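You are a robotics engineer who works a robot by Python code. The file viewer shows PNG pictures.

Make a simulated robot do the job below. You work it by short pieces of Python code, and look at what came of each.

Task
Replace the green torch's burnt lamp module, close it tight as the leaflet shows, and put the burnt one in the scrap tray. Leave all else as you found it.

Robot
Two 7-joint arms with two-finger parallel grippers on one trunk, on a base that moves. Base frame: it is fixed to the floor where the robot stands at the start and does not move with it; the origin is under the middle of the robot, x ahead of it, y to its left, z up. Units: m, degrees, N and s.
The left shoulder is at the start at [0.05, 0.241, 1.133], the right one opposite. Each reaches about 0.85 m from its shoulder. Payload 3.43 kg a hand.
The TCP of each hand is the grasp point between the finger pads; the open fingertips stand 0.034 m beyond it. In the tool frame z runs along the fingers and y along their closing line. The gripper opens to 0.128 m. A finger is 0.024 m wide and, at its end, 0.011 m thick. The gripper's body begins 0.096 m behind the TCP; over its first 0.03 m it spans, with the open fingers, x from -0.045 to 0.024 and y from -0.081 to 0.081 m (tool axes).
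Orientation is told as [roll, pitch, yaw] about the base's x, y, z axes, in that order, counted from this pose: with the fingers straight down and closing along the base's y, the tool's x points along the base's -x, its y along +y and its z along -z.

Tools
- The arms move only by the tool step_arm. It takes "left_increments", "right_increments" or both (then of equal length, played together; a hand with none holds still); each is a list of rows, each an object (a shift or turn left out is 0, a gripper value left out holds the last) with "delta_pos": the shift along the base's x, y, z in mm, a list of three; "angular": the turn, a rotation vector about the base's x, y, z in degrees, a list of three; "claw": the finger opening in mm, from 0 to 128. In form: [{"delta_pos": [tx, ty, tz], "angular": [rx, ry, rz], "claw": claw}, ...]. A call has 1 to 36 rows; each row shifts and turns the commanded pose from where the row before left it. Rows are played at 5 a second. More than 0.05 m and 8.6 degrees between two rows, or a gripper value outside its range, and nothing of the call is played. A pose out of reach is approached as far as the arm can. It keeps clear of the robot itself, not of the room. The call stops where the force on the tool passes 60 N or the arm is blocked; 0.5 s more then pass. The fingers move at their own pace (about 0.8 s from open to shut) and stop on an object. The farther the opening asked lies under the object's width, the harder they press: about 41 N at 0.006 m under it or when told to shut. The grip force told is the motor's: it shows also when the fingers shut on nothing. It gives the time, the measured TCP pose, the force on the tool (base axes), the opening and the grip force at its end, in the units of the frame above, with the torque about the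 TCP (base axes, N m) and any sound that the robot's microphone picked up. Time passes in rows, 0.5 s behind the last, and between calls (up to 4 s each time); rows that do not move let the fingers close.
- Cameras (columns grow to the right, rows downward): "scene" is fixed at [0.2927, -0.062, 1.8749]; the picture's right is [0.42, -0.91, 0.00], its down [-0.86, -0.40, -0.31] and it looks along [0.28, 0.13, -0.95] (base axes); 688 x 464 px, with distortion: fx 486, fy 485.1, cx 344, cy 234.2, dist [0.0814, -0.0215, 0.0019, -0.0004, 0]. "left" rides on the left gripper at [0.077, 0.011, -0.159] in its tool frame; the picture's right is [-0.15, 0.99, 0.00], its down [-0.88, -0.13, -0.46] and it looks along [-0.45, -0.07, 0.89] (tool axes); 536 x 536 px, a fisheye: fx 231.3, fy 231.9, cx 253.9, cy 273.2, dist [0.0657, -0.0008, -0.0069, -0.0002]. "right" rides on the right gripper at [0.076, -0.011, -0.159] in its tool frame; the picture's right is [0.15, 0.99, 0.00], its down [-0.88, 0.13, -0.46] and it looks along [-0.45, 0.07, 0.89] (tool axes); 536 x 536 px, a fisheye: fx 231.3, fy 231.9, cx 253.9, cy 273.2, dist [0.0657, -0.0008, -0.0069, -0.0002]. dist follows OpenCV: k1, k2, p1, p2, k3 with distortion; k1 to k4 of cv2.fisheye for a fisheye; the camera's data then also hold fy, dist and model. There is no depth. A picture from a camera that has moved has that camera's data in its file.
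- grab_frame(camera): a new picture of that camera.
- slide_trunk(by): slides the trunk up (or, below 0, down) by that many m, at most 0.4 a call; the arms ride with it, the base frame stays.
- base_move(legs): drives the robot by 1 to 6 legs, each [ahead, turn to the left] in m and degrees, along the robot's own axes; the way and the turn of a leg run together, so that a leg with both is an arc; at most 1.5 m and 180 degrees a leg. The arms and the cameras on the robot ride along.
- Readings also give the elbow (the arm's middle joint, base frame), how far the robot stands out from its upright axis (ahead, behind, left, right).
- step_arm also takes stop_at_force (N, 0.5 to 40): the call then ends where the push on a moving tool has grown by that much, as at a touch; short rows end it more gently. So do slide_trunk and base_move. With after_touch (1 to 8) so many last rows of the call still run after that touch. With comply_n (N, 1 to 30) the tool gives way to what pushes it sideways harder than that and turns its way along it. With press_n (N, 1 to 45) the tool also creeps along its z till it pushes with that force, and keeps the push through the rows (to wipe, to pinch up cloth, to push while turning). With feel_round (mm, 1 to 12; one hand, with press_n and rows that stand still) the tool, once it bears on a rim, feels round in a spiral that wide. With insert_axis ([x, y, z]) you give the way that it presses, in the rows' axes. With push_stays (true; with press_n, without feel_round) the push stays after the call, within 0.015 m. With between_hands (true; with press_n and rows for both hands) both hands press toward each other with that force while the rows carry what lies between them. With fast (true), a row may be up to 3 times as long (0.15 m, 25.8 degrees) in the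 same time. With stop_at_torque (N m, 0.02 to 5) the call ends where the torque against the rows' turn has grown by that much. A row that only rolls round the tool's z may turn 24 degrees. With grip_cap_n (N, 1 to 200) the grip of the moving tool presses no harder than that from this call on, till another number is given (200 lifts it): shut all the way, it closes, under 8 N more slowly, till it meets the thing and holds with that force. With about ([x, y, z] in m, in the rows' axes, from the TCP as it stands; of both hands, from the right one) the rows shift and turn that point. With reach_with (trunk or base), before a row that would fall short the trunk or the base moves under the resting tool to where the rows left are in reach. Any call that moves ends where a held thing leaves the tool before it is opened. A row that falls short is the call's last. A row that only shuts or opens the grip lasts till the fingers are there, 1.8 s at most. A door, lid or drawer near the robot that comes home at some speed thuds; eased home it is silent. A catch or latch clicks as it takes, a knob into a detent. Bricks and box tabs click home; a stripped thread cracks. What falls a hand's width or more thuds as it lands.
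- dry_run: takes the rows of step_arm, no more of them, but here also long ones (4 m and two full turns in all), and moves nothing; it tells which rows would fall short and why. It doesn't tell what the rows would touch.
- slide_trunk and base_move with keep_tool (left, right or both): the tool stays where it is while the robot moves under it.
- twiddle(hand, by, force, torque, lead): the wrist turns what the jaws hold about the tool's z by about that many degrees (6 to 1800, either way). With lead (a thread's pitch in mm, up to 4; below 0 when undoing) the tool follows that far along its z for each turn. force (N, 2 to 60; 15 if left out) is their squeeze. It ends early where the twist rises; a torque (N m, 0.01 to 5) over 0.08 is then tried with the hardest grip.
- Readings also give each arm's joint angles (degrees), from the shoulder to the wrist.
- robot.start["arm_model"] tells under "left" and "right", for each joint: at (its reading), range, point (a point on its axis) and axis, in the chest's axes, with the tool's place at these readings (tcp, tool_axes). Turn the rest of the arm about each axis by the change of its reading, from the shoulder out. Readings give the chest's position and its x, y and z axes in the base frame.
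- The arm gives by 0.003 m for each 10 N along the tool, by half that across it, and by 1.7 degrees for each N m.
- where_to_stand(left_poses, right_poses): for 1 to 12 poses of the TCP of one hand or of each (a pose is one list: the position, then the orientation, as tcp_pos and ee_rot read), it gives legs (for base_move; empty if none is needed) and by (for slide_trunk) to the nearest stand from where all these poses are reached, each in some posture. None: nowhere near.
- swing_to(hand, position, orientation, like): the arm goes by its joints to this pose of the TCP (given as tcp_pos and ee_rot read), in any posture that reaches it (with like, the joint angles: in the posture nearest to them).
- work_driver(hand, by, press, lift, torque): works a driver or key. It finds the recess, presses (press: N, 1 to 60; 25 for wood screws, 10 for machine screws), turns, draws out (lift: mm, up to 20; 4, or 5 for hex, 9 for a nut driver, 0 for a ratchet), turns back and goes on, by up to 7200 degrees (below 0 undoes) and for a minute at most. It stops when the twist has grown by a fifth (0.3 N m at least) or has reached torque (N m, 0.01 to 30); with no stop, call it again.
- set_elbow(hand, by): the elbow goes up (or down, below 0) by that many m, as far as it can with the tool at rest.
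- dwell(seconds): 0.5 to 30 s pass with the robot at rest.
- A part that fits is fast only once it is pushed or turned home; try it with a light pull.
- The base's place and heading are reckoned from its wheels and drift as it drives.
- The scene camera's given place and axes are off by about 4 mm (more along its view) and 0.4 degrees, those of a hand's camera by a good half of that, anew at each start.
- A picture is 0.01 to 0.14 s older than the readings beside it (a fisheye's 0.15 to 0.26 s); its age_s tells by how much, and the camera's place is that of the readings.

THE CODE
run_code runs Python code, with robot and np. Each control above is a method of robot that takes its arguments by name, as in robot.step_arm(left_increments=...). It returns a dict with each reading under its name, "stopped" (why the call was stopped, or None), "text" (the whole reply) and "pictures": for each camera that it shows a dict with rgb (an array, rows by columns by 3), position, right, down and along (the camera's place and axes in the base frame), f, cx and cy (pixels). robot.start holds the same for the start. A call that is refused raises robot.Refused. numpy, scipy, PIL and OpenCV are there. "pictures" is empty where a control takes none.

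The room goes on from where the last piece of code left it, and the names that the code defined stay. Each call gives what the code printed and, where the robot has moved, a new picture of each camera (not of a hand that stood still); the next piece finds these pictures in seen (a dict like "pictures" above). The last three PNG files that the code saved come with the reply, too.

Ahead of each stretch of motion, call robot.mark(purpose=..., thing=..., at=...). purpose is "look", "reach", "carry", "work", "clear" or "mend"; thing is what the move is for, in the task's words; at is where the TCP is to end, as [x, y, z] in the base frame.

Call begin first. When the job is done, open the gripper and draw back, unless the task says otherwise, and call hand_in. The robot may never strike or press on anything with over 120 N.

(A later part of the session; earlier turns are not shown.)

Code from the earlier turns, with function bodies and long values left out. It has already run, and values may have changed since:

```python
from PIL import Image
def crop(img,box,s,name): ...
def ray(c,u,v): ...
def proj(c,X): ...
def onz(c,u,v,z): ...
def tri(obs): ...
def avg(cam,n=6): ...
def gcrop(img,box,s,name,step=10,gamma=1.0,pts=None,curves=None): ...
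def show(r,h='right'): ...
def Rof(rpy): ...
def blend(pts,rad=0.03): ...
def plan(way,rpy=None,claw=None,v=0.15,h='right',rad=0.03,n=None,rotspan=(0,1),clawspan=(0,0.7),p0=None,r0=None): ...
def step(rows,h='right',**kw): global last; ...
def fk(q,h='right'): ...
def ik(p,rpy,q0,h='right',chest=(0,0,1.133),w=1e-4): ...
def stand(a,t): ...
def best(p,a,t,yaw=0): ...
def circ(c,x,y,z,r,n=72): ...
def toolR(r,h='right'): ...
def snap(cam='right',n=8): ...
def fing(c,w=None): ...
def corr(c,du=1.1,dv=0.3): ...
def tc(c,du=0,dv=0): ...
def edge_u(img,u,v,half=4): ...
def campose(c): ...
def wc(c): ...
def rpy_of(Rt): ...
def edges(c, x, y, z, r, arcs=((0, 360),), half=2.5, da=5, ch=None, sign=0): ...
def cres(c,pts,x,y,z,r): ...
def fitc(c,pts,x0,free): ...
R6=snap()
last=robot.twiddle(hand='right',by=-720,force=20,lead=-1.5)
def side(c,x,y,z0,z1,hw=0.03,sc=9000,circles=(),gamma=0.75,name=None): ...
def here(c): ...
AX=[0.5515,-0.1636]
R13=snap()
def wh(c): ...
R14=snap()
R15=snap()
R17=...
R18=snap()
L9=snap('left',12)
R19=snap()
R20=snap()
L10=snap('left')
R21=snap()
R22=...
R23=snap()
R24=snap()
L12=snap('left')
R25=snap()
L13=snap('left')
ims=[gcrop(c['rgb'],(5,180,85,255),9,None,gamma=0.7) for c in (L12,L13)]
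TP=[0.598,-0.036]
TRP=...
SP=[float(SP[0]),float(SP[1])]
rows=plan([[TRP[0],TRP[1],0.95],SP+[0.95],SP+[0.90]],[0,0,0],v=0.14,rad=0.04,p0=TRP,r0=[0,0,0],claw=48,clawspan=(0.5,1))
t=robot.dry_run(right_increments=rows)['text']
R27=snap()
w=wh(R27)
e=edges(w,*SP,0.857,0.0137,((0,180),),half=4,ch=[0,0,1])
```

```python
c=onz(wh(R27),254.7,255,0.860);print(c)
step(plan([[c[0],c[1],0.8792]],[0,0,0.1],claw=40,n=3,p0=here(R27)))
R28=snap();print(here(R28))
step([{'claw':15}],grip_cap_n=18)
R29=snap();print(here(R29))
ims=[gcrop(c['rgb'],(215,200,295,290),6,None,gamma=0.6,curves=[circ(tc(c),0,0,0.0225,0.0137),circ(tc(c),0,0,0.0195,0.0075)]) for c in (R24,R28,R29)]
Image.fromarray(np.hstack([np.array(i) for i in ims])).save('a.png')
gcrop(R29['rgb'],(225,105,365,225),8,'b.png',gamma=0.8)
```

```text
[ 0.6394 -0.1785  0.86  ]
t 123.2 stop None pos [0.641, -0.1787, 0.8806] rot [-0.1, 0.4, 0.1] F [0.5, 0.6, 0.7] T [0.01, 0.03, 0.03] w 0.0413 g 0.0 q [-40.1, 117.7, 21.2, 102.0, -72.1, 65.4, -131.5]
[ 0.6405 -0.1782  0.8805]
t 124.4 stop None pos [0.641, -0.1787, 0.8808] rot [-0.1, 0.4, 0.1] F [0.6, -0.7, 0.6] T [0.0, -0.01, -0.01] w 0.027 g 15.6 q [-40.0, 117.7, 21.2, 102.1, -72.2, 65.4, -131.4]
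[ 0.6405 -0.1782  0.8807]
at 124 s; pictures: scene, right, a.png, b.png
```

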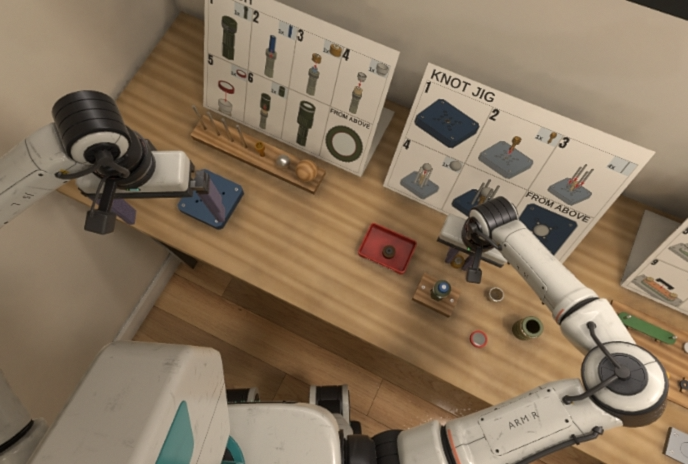

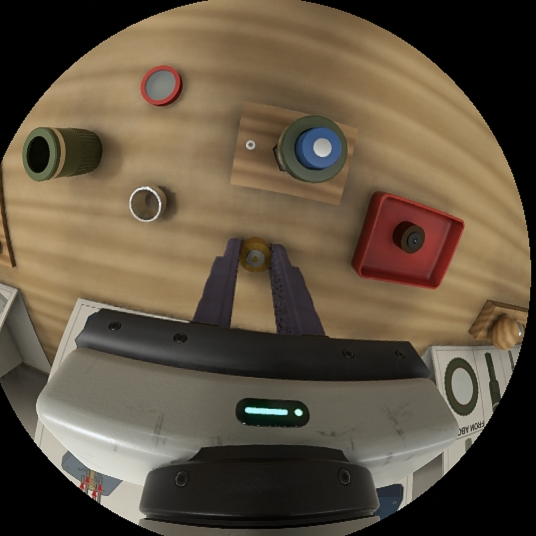

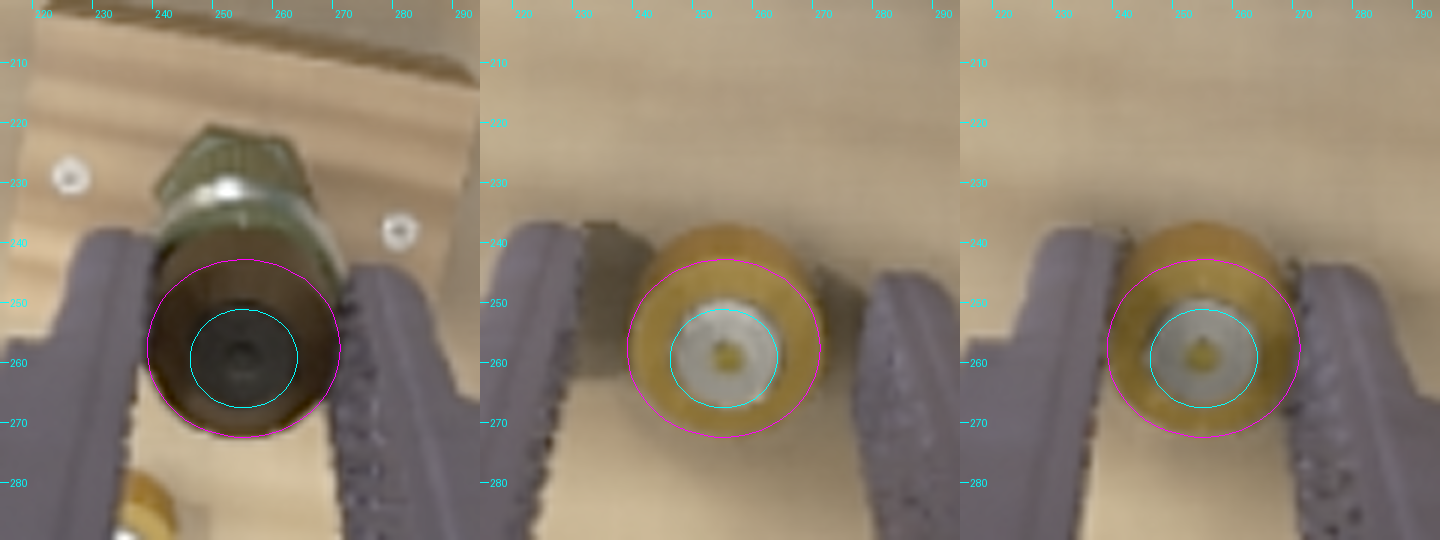

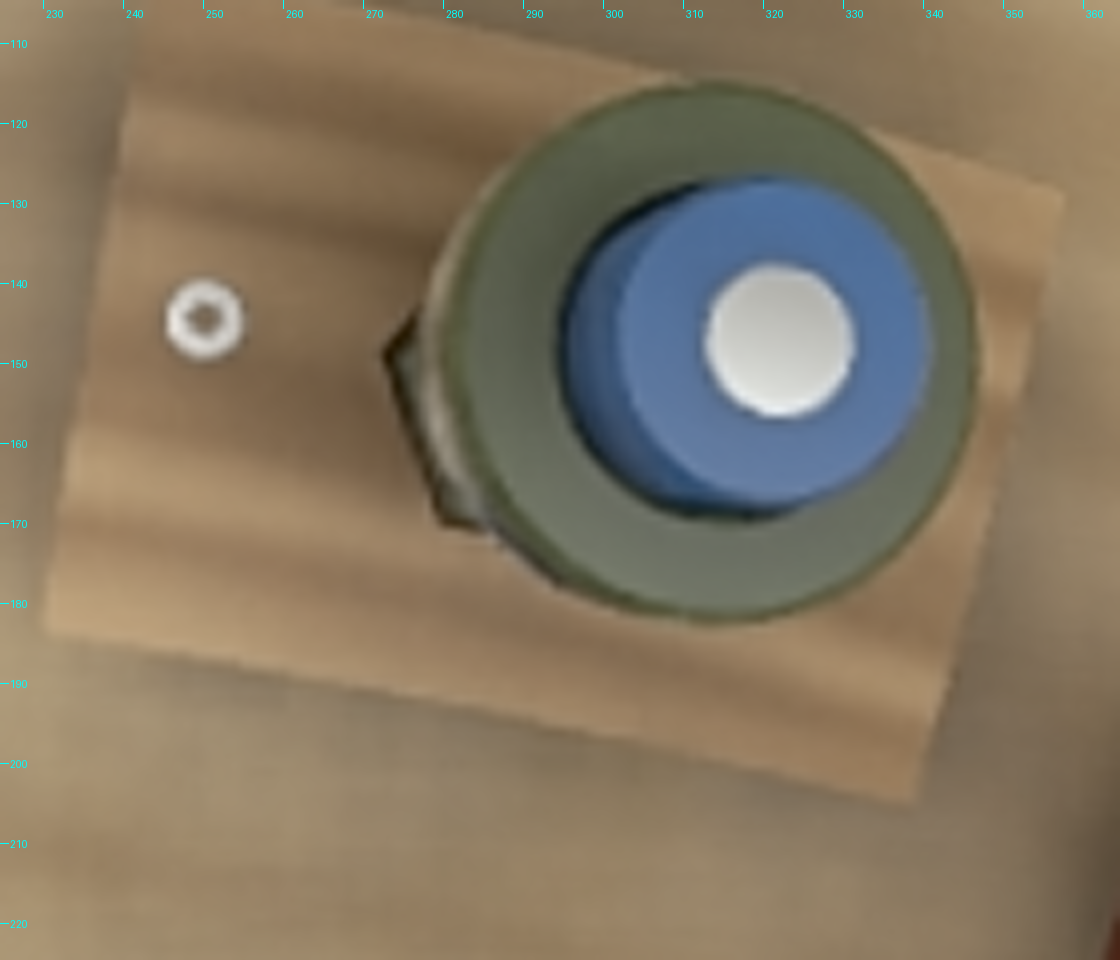

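```python
def blob(c,u,v,r=4.5):
    img=c['rgb'][:,:,2]
    for it in range(6):
        yy,xx=np.mgrid[int(v)-8:int(v)+9,int(u)-8:int(u)+9]; d=np.hypot(xx-u,yy-v); g=img[yy,xx]
        bg=np.median(g[(d>r)&(d<r+1.5)]); top=np.percentile(g[d<r],85)
        m=np.clip((g-bg)/(top-bg)*2-0.4,0,1)*(d<r); m[d<1.6]=1
        u,v=(m*xx).sum()/m.sum(),(m*yy).sum()/m.sum()
    return u,v
def loc(c,zt=0.034):
    w=wh(c); ps=[]
    for X in ([0.5513,-0.1316,0.869],[0.5518,-0.1961,0.869]):
        u,v=blob(c,*proj(w,X)[0]); ps.append(onz(w,u,v,0.869))
    ps=np.array(ps); mid=ps.mean(0); tip=w['tcp']+w['Rt']@[0,0,zt]
    return np.round(np.r_[(tip-mid)[:2]*1000,w['tcp'][2]*1000,np.linalg.norm(ps[0]-ps[1])*1000,mid[:2]*1000],2)
for k in ('R13','R14','R15','R16','R18','R19','R20','R21','R23','R24','R25'): print(k,loc(globals()[k]))
robot.mark(purpose='carry',thing="new lamp module",at=[0.551,-0.163,0.964])
p=here(R29)
rows=plan([[p[0],p[1],1.008],[0.551,-0.163,1.008],[0.551,-0.163,0.9887]],[0,0,0],v=0.13,rad=0.045,p0=p,r0=[0,0.2,0.1])
t=robot.dry_run(right_increments=rows)['text'];print(t)
step(rows)
R30=snap();print(here(R30),loc(R30))
ims=[gcrop(c['rgb'],(215,200,295,290),8,None,gamma=0.6,curves=[circ(tc(c),0,0,0.0225,0.0137),circ(tc(c),0,0,here(c)[2]-0.9235,0.009)]) for c in (R25,R30)]
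Image.fromarray(np.hstack([np.array(i) for i in ims])).save('a.png')
```

```text
R13 [   0.55   -0.08 1005.75   63.08  551.04 -163.19]
R14 [  -0.97    1.56  993.     63.56  552.89 -164.74]
R15 [  -0.76    0.71  992.91   63.8   552.7  -163.98]
R16 [  -0.62    0.9  1007.9    64.03  552.06 -163.69]
R18 [   0.03    1.53  998.24   63.03  551.42 -163.99]
R19 [   0.01    1.87  982.16   63.57  551.47 -163.94]
R20 [  -0.18    1.63  981.66   63.22  551.46 -164.03]
R21 [  -0.91    0.68 1002.52   64.28  552.64 -163.06]
R23 [   0.8     1.41  964.47   63.04  550.46 -164.27]
R24 [  -0.12    0.84  962.41   63.35  550.91 -163.81]
R25 [  -0.42    1.35  988.73   64.39  552.34 -164.06]
every row is in reach
t 126.7 stop None pos [0.5518, -0.1635, 0.9878] rot [-0.1, 0.1, -0.1] F [0.5, 1.0, -0.6] T [0.03, -0.03, 0.0] w 0.027 g 15.7 q [-12.5, 110.4, 19.8, 120.7, -69.5, 85.4, -118.4]
[ 0.5519 -0.1633  0.9877] [   1.3     0.76  987.69   62.76  550.47 -164.1 ]
at 127 s; pictures: scene, right, a.png
```

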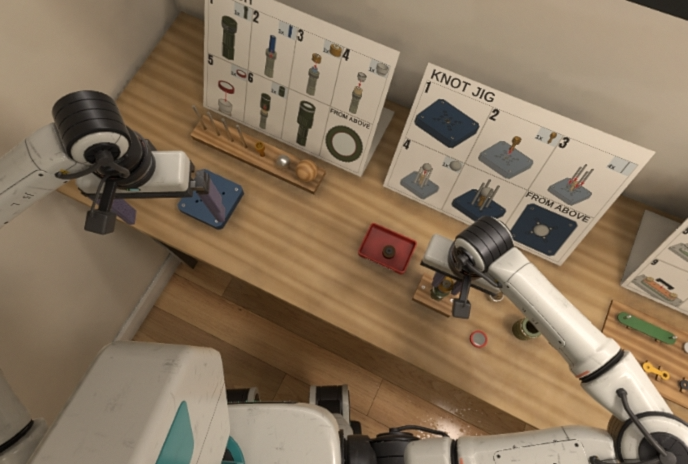

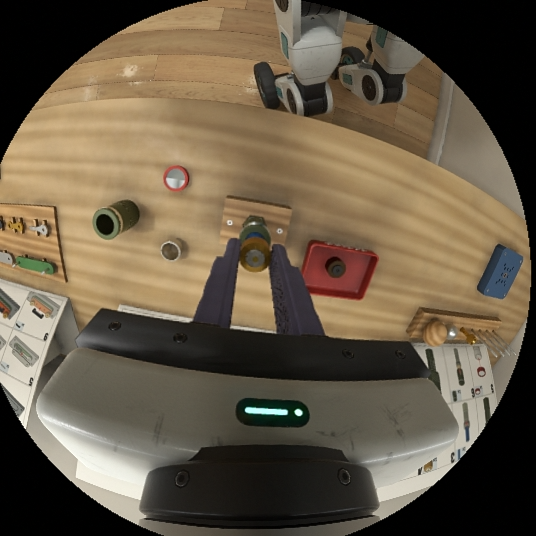

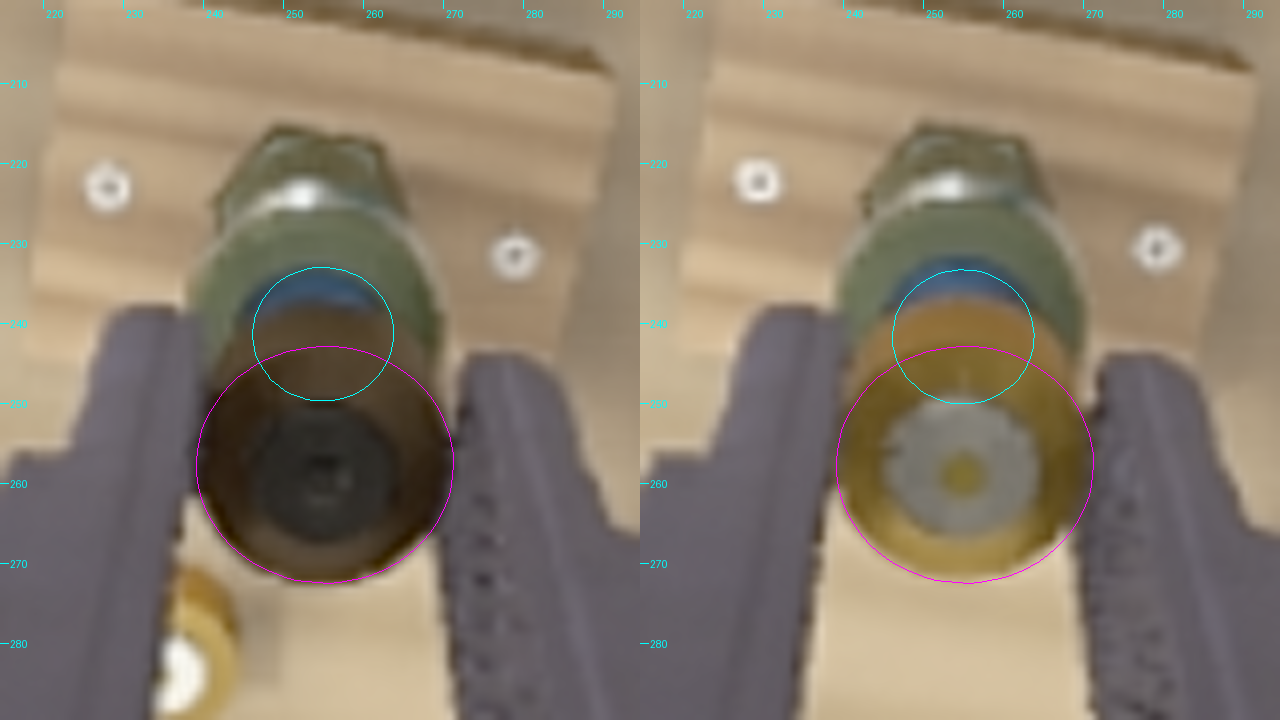

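```python
step([{'delta_pos':[-0.8,0,-3]},{'delta_pos':[-0.6,0,-4]}]+[{'delta_pos':[0,0,-2.5]}]*9,stop_at_force=4)
R31=snap();L14=snap('left');print(here(R31),loc(R31))
ims=[gcrop(c['rgb'],(215,200,295,290),8,None,gamma=0.6,curves=[circ(tc(c),0,0,0.0225,0.0137)]) for c in (R24,R31)]
Image.fromarray(np.hstack([np.array(i) for i in ims])).save('a.png')
ims=[gcrop(c['rgb'],(5,180,85,255),9,None,gamma=0.7) for c in (L12,L14)]
Image.fromarray(np.hstack([np.array(i) for i in ims])).save('b.png')
print(last['text'])
```

```text
t 129.1 stop stopped in row 10 (right hand): the force on the tool changed by as much as was asked; the commanded pose now lies on the row's line, as far along as the tool got pos [0.551, -0.163, 0.9657] rot [-0.1, 0.1, 0.0] F [-0.6, 0.7, 0.7] T [0.01, 0.02, -0.03] w 0.027 g 15.2 q [-14.4, 109.4, 18.2, 122.0, -72.4, 82.7, -117.7]
[ 0.5506 -0.1627  0.9655] [  -0.19    0.79  965.54   63.32  550.69 -163.53]
clock: 129.1
left_tcp_pos: [0.4266, 0.2846, 1.1723]
left_ee_rot: [-0.1, 0.0, 26.1]
left_wrist_force: [-0.1, -1.0, 0.0]
left_torque: [-0.02, 0.04, 0.01]
left_gripper_width: 0.128
left_gripper_force: 0.0
left_joint angles: [122.1, 20.9, -84.5, 79.6, -61.9, 110.7, -114.5]
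left_elbow: [0.201, 0.4462, 1.2926]
right_tcp_pos: [0.551, -0.163, 0.9657]
right_ee_rot: [-0.1, 0.1, 0.0]
right_wrist_force: [-0.6, 0.7, 0.7]
right_torque: [0.01, 0.02, -0.03]
right_gripper_width: 0.027
right_gripper_force: 15.2
right_joint angles: [-14.4, 109.4, 18.2, 122.0, -72.4, 82.7, -117.7]
right_elbow: [0.3953, -0.4189, 1.2342]
right joints allow a turn about the tool's z of: [310.0, -50.0]
trunk travel left (down, up): [-0.305, 0.096]
robot x, y, heading: [0.075, 0.0185, 26.0]
stands out: [0.476, 0.28, 0.397, 0.603]
chest position: [0.0764, 0.0173, 1.1325]
chest axes: [[0.8988, 0.4384, 0.0001], [-0.4384, 0.8988, 0.0], [-0.0001, 0.0, 1.0]]
stopped in row 10 (right hand): the force on the tool changed by as much as was asked; the commanded pose now lies on the row's line, as far along as the tool got
at 129 s; pictures: scene, right, a.png, b.png
```

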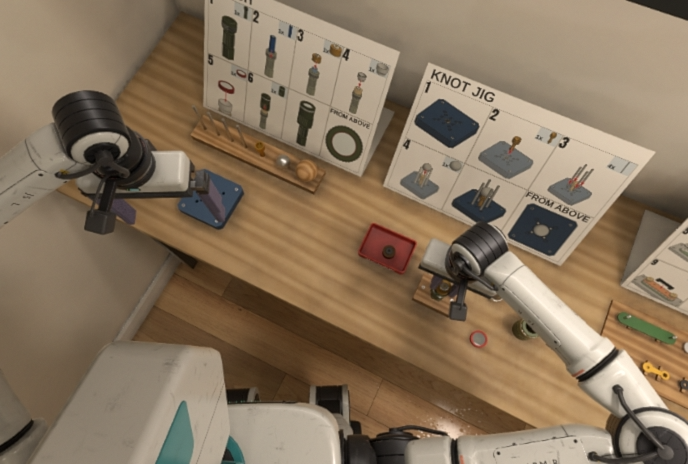

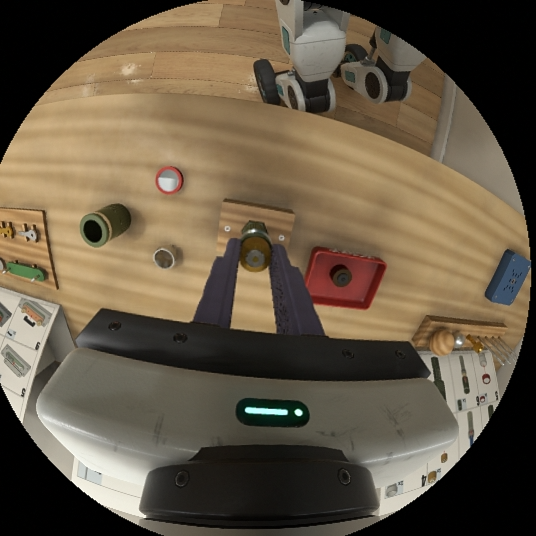

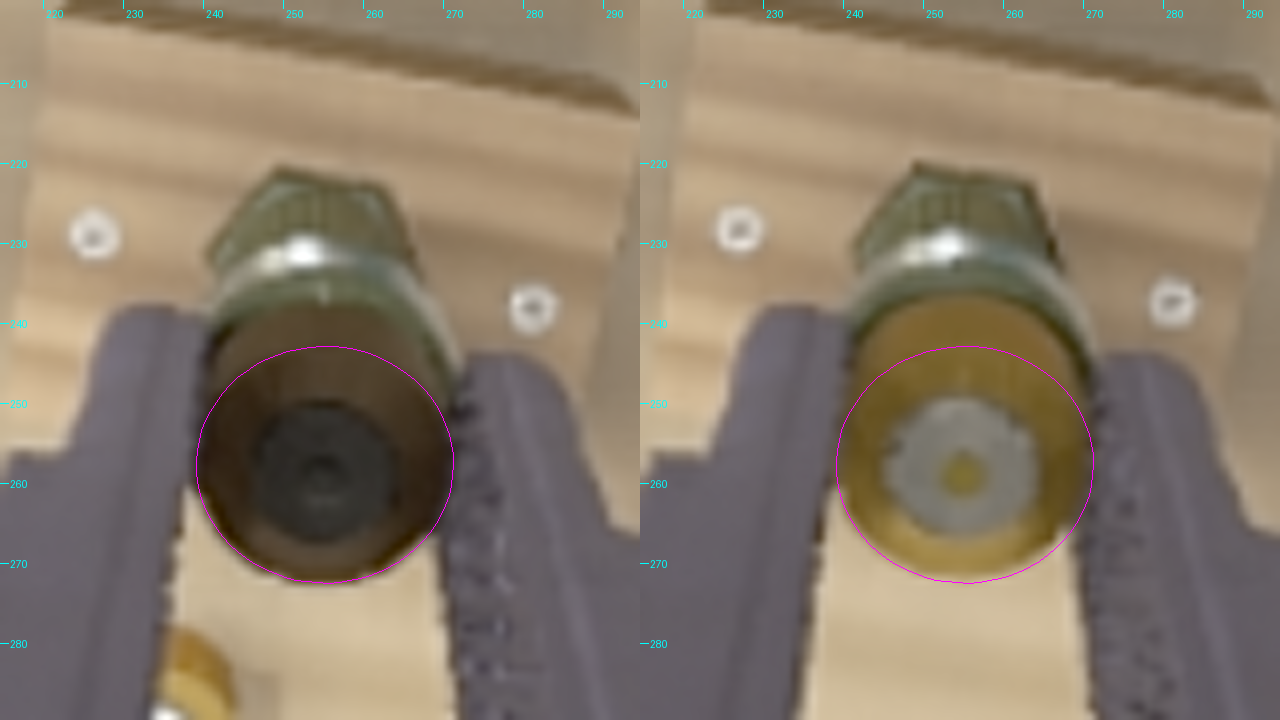

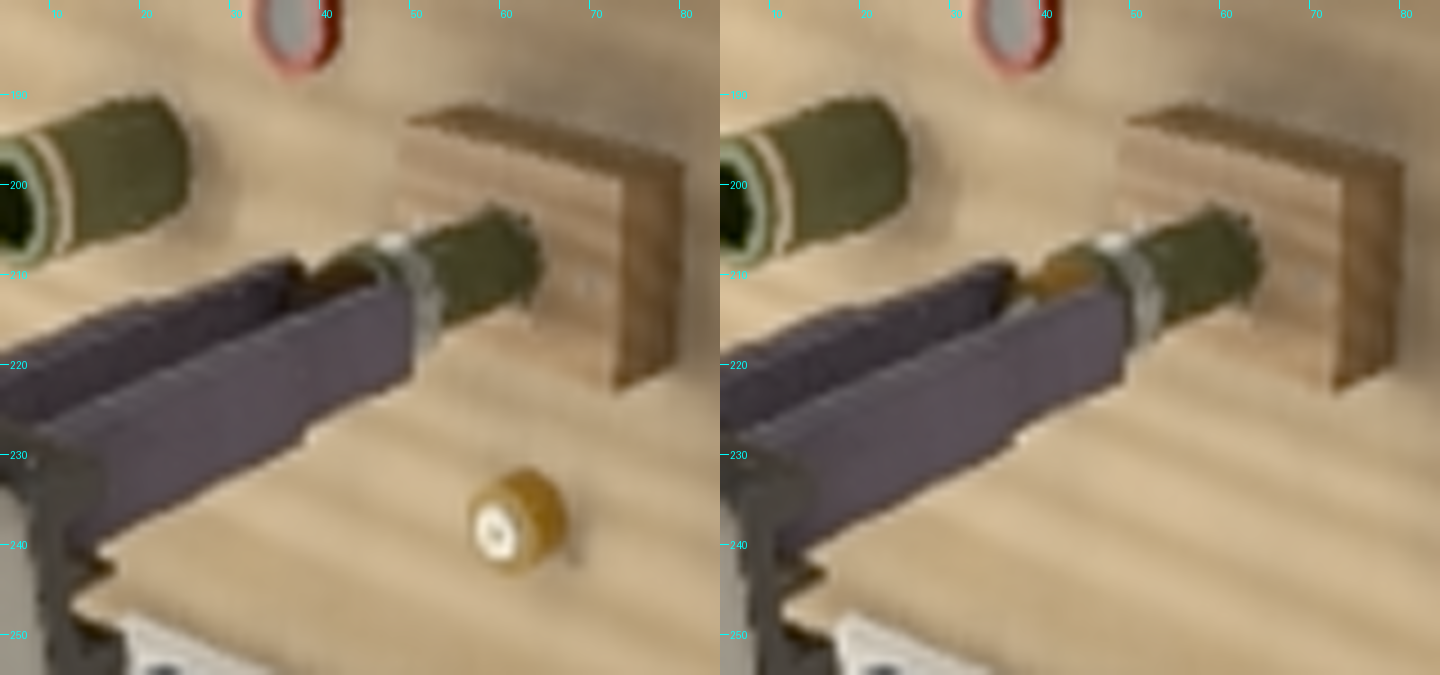

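```python
p=here(R31)
robot.mark(purpose='clear',thing="new lamp module",at=[p[0],p[1],1.0])
step([{'claw':44}])
R32=snap()
robot.mark(purpose='reach',thing="reflector",at=[0.604,-0.2766,0.881])
rows=plan([[p[0],p[1],1.012],[0.6045,-0.2762,1.012],[0.6045,-0.2762,0.882]],[0,0,0],v=0.14,rad=0.045,p0=p,r0=[0,0,0])
t=robot.dry_run(right_increments=rows)['text'];print(t)
step(rows)
R33=snap('right',12);print(here(R33))
ims=[gcrop(c['rgb'],(215,200,295,290),6,None,gamma=0.6,curves=[circ(tc(c),0,0,0.021,0.0125)]) for c in (R32,R22,R33)]
Image.fromarray(np.hstack([np.array(i) for i in ims])).save('a.png')
ims=[side(wh(c),*AX,0.885,0.975,gamma=0.6) for c in (R22,R33)]
Image.fromarray(np.hstack([np.array(i) for i in ims])).save('b.png')
```

```text
t 129.7 stop None pos [0.551, -0.163, 0.9657] rot [-0.1, 0.1, 0.0] F [0.1, -0.3, 0.4] T [0.0, 0.01, 0.0] w 0.0439 g 0.0 q [-14.4, 109.4, 18.2, 122.0, -72.4, 82.7, -117.7]
every row is in reach
t 132.4 stop None pos [0.6049, -0.2776, 0.882] rot [-0.1, 0.1, 0.0] F [-1.0, 0.7, -0.3] T [0.01, -0.04, 0.01] w 0.0439 g 0.1 q [-15.8, 77.9, 22.3, 108.2, -99.3, 99.4, -140.5]
[ 0.6048 -0.2769  0.8822]
at 132 s; pictures: scene, right, a.png, b.png
```

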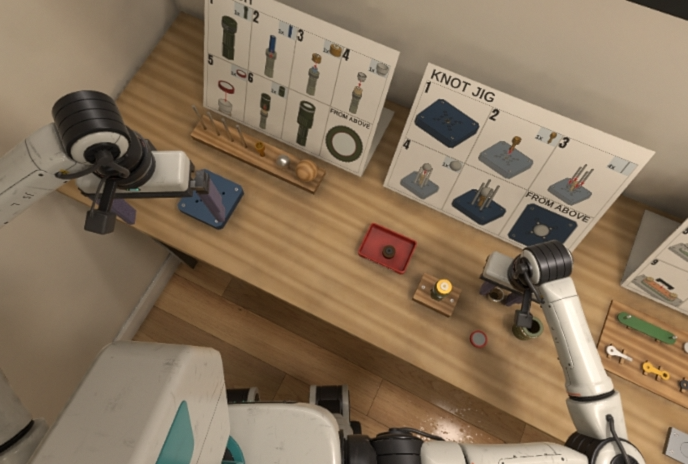

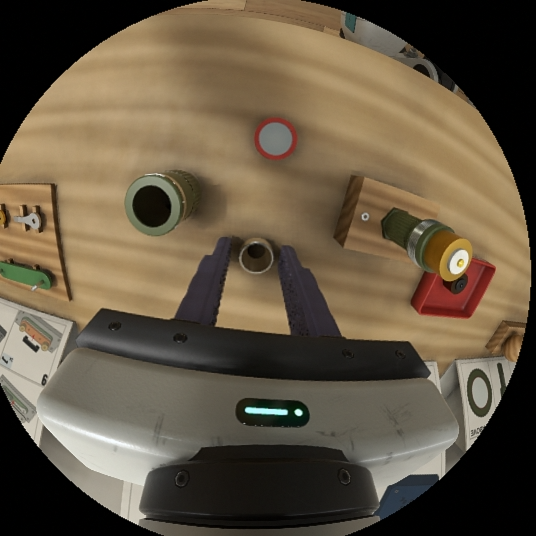

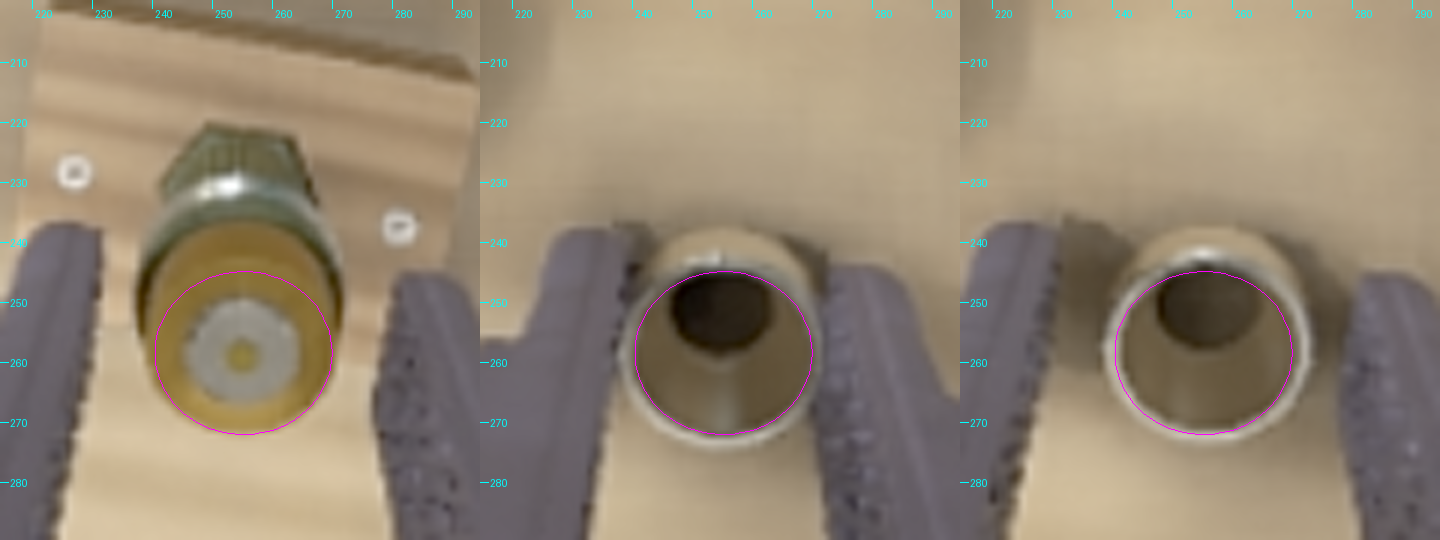

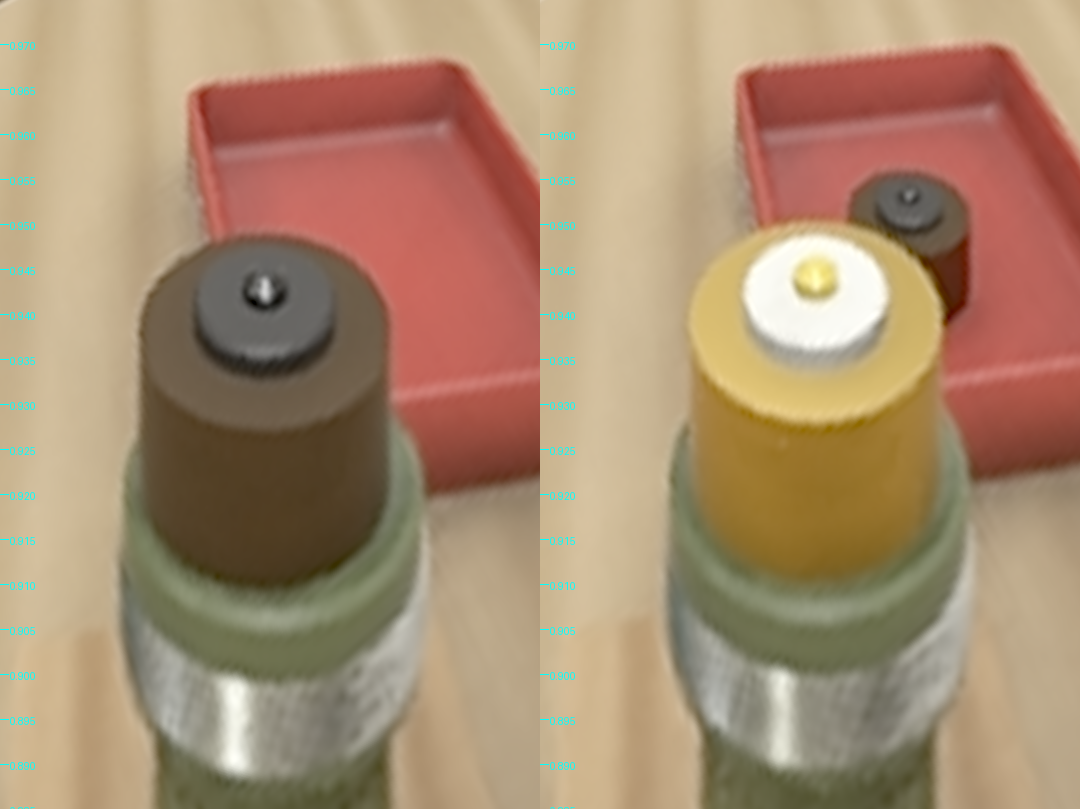

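```python
step([{'claw':18}],grip_cap_n=15)
R34=snap();p=here(R34);print(p)
robot.mark(purpose='carry',thing="reflector",at=[0.551,-0.163,0.983])
rows=plan([[p[0],p[1],1.018],[0.551,-0.1628,1.018],[0.551,-0.1628,0.996]],None,v=0.13,rad=0.045,p0=p)
t=robot.dry_run(right_increments=rows)['text'];print(t)
step(rows)
R35=snap();print(here(R35),loc(R35))
ims=[gcrop(c['rgb'],(215,200,295,290),6,None,gamma=0.6,curves=[circ(tc(c),0,0,0.021,0.0125)]) for c in (R20,R21,R35)]
Image.fromarray(np.hstack([np.array(i) for i in ims])).save('a.png')
```

```text
t 134.2 stop None pos [0.6049, -0.2776, 0.882] rot [-0.1, 0.1, 0.0] F [0.2, 0.2, 0.1] T [0.01, 0.03, -0.02] w 0.0293 g 12.4 q [-15.8, 77.9, 22.3, 108.2, -99.3, 99.5, -140.6]
[ 0.6048 -0.277   0.8821]
every row is in reach
t 137.0 stop None pos [0.5504, -0.1616, 0.9968] rot [-0.1, 0.1, 0.0] F [-0.5, -0.2, 0.1] T [0.01, 0.02, -0.01] w 0.0293 g 11.9 q [-17.5, 106.5, 28.7, 120.6, -71.1, 90.9, -116.7]
[ 0.5498 -0.1623  0.9966] [  -1.39    1.15  996.61   63.51  551.11 -163.51]
at 137 s; pictures: scene, right, a.png
```

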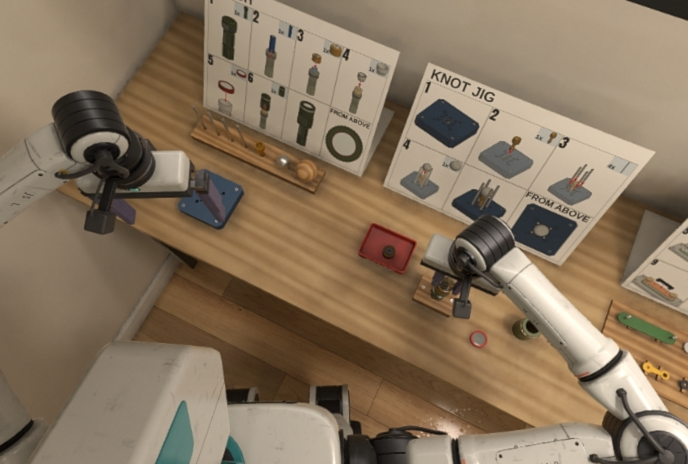

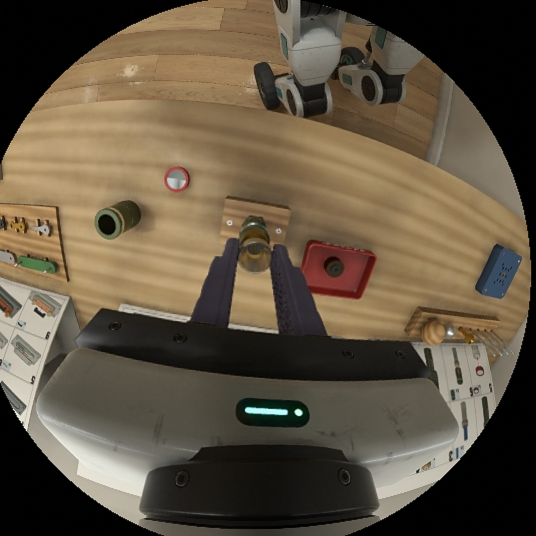

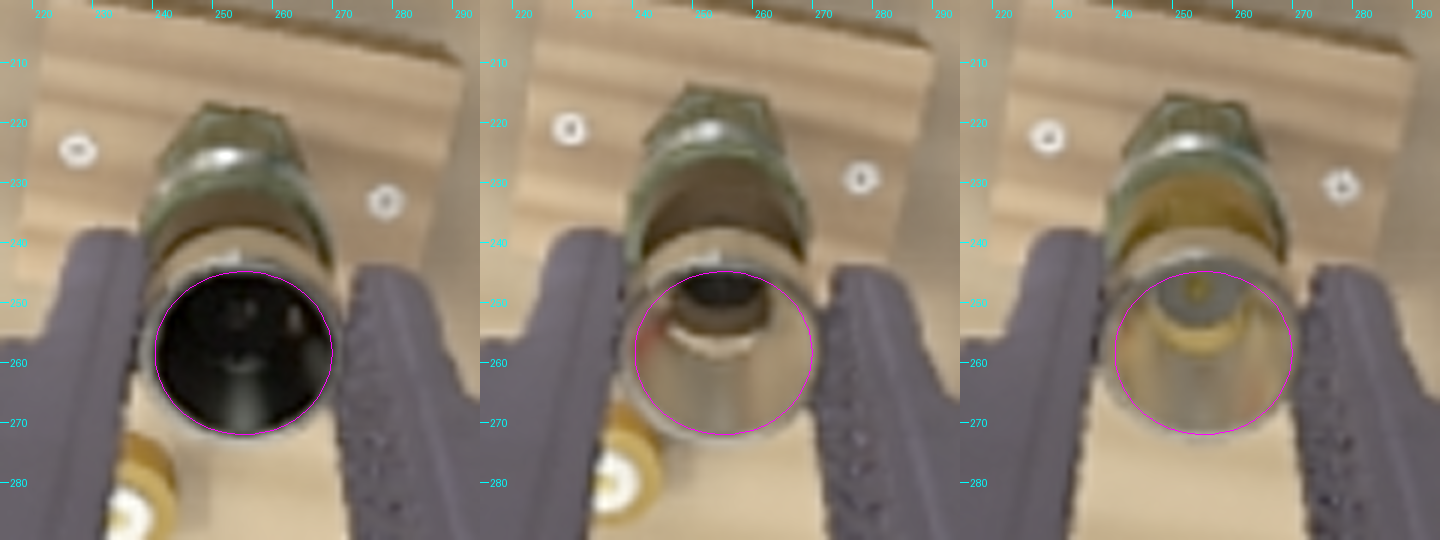

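```python
def ledpx(c,u,v):
    img=(c['rgb'][:,:,0]+c['rgb'][:,:,1])/2-c['rgb'][:,:,2]
    for it in range(8):
        yy,xx=np.mgrid[int(v)-6:int(v)+7,int(u)-6:int(u)+7]; d=np.hypot(xx-u,yy-v); g=img[yy,xx]
        m=np.clip(g-np.percentile(g[d<3.2],25),0,None)*np.clip(3.2-d,0,1); u,v=(m*xx).sum()/m.sum(),(m*yy).sum()/m.sum()
    return u,v
for c,(u,v) in ((R32,(254.8,259)),(R35,(254.2,247.7))):
    q=ledpx(c,u,v); print(q,onz(tc(c),*q,here(c)[2]-0.9455)*1000)
for c,ztop in ((R18,0.9605),(R19,0.9605),(R20,0.9605),(R22,0.860),(R33,0.860),(R34,0.860)):
    z=here(c)[2]-ztop; e=edges(tc(c),0,0,z,0.0125,half=1.8,ch=[1,1,1]); x,s=fitc(tc(c),e,[0,0,z,0.0125],[0,1,3]); print(x*1000,s,len(e))
gcrop(R35['rgb'],(230,220,280,280),16,'a.png',gamma=0.8,curves=[circ(tc(R35),0,0,here(R35)[2]-0.944,0.0078),circ(tc(R35),0,0,0.042,0.0085)])
```

```text
(np.float64(254.78339657387852), np.float64(259.1810125083129)) [ 0.0076 -0.3571 20.0385]
(np.float64(254.15592907112585), np.float64(247.38684040955079)) [-1.2379 -0.6675 51.1114]
[ 0.3716 -1.0722 37.7382 12.7476] 0.18643832937279078 67
[-0.0537 -1.1506 21.6631 12.9516] 0.2068161187737361 62
[-0.0814 -0.1427 21.1622 12.847 ] 0.28710391131062635 70
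[ 0.501  -0.2638 19.6968 12.7349] 0.2875119067218288 70
[ 0.3597  0.6955 22.1773 12.8042] 0.2712110456829268 72
[ 0.1193 -0.2542 22.1378 12.7488] 0.35720837202466715 72
at 137 s; pictures: a.png
```

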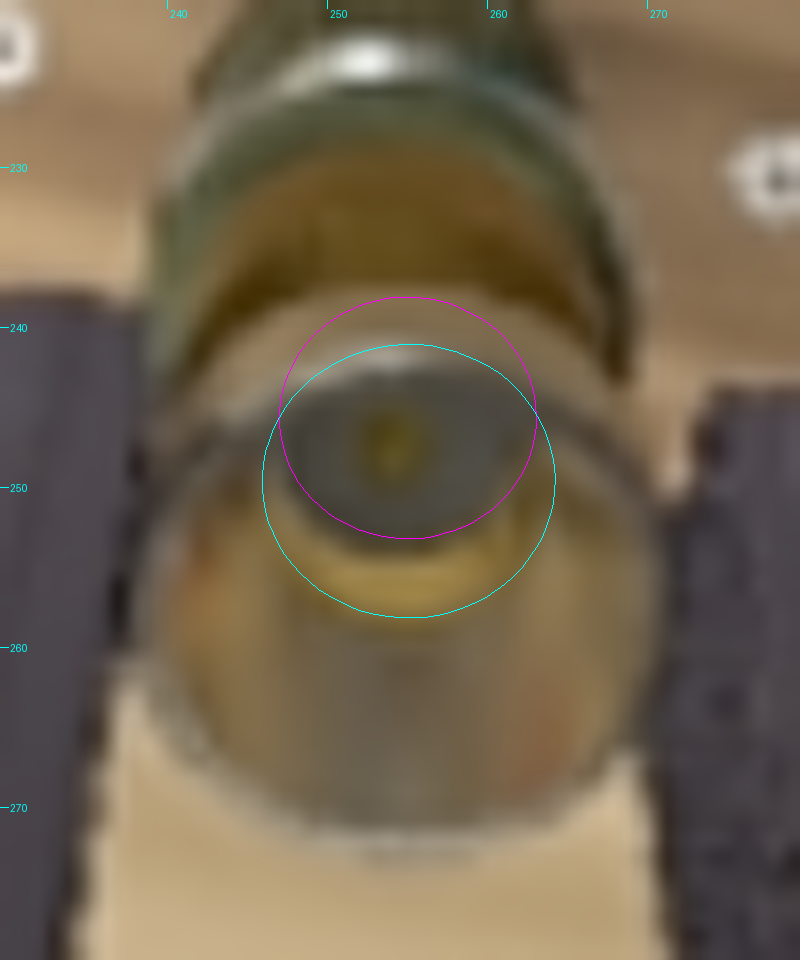

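```python
step([{'delta_pos':[0.9,-0.3,-2.5]},{'delta_pos':[0.4,-0.1,-3]}]+[{'delta_pos':[0,0,-2]}]*7,stop_at_force=4)
R36=snap();L15=snap('left');print(here(R36),loc(R36))
ims=[gcrop(c['rgb'],(215,200,295,290),8,None,gamma=0.5,curves=[circ(tc(c),0,0,0.021,0.0125)]) for c in (R20,R36)]
Image.fromarray(np.hstack([np.array(i) for i in ims])).save('a.png')
ims=[gcrop(c['rgb'],(5,180,85,255),9,None,gamma=0.7) for c in (L10,L15)]
Image.fromarray(np.hstack([np.array(i) for i in ims])).save('b.png')
```

```text
t 139.2 stop stopped in row 8 (right hand): the force on the tool changed by as much as was asked; the commanded pose now lies on the row's line, as far along as the tool got pos [0.5529, -0.1639, 0.9831] rot [-0.1, 0.1, 0.0] F [-0.2, -1.0, 1.2] T [-0.03, -0.03, 0.0] w 0.0293 g 12.6 q [-18.7, 106.2, 27.6, 120.8, -72.7, 89.2, -116.9]
[ 0.5518 -0.1635  0.9836] [   0.95    0.89  983.64   63.87  550.79 -164.41]
at 139 s; pictures: scene, right, a.png, b.png
```

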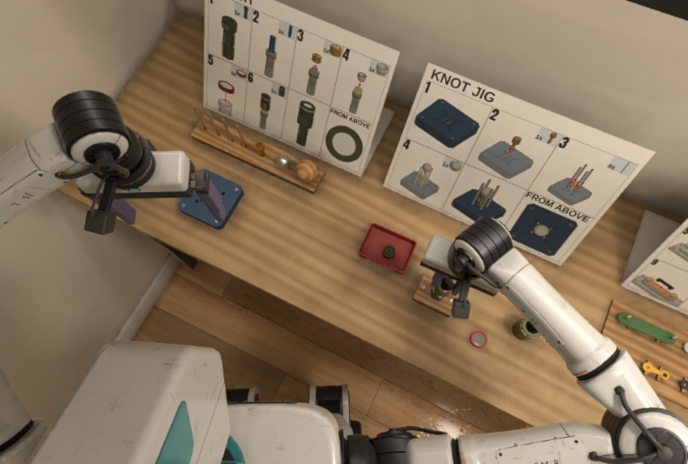

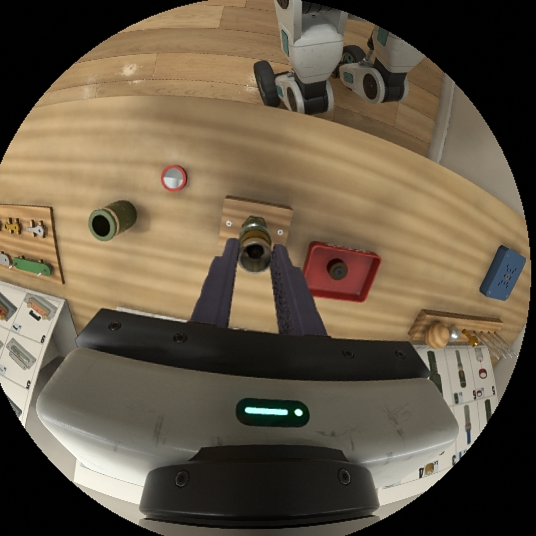

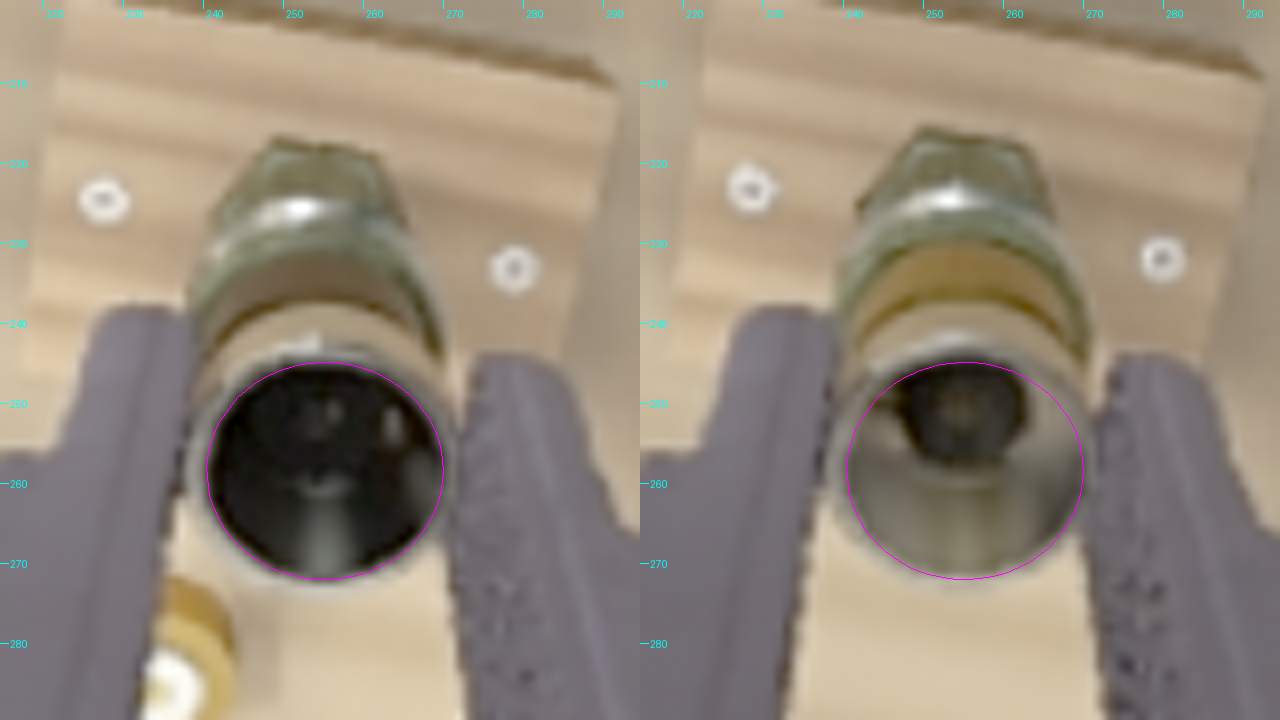

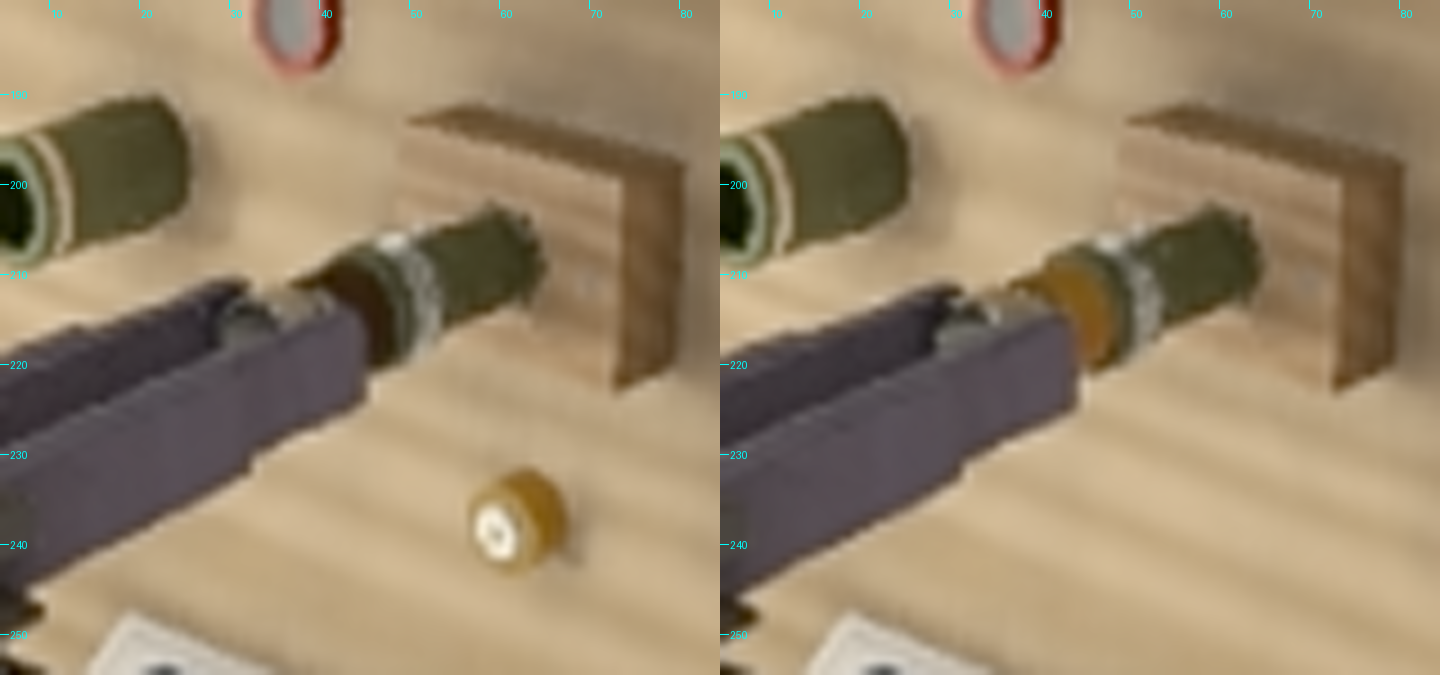

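```python
p=here(R36)
robot.mark(purpose='clear',thing="reflector",at=[p[0],p[1],1.01])
step([{'claw':48}])
R37=snap()
robot.mark(purpose='reach',thing="lens",at=[0.5043,-0.2755,0.8755])
rows=plan([[p[0],p[1],1.03],[0.5043,-0.2752,1.03],[0.5043,-0.2752,0.882]],[0,0,0],v=0.14,rad=0.045,p0=p,r0=[0,0,0])
t=robot.dry_run(right_increments=rows)['text'];print(t)
step(rows)
R38=snap('right',10);L16=snap('left',12);print(here(R38))
for c,ztop in ((R14,0.9663),(R15,0.9663),(R17,0.848),(R38,0.848)):
    z=here(c)[2]-ztop; e=edges(tc(c),0,0,z,0.0133,half=2.2,ch=[0,-1,-1]); x,s=fitc(tc(c),e,[0,0,z,0.0133],[0,1,3]); print(x*1000,s,len(e))
ims=[gcrop(c['rgb'],(215,200,295,290),6,None,gamma=0.6,curves=[circ(tc(c),0,0,z,r)]) for c,z,r in ((R37,0.023,0.0127),(R17,0.026,0.0166),(R38,here(R38)[2]-0.848,0.0166))]
Image.fromarray(np.hstack([np.array(i) for i in ims])).save('a.png')
ims=[gcrop(c['rgb'],(20,190,70,240),14,None,gamma=0.7) for c in (L9,L16)]
Image.fromarray(np.hstack([np.array(i) for i in ims])).save('b.png')
```

```text
t 139.9 stop None pos [0.5529, -0.1639, 0.983] rot [-0.1, 0.1, 0.0] F [0.8, -0.2, 0.8] T [0.02, 0.01, 0.04] w 0.0484 g 0.0 q [-18.7, 106.2, 27.6, 120.8, -72.7, 89.2, -116.9]
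every row is in reach
t 143.5 stop None pos [0.5052, -0.2757, 0.8813] rot [-0.1, 0.1, 0.0] F [-0.9, -0.7, 0.0] T [-0.02, 0.0, 0.01] w 0.0484 g 0.0 q [35.9, 115.0, -53.3, 129.8, -83.0, 66.5, -133.5]
[ 0.5055 -0.2762  0.8819]
[-0.6307 -1.0199 26.7048 12.9128] 0.2515236458285131 72
[-0.4608 -0.353  26.6135 13.041 ] 0.25838734609206804 72
[-0.3916 -0.2809 26.2383 13.0786] 0.18520478287977662 72
[ 0.8741 -0.7294 33.9163 12.9872] 0.15247729462408358 72
at 143 s; pictures: scene, right, a.png, b.png
```

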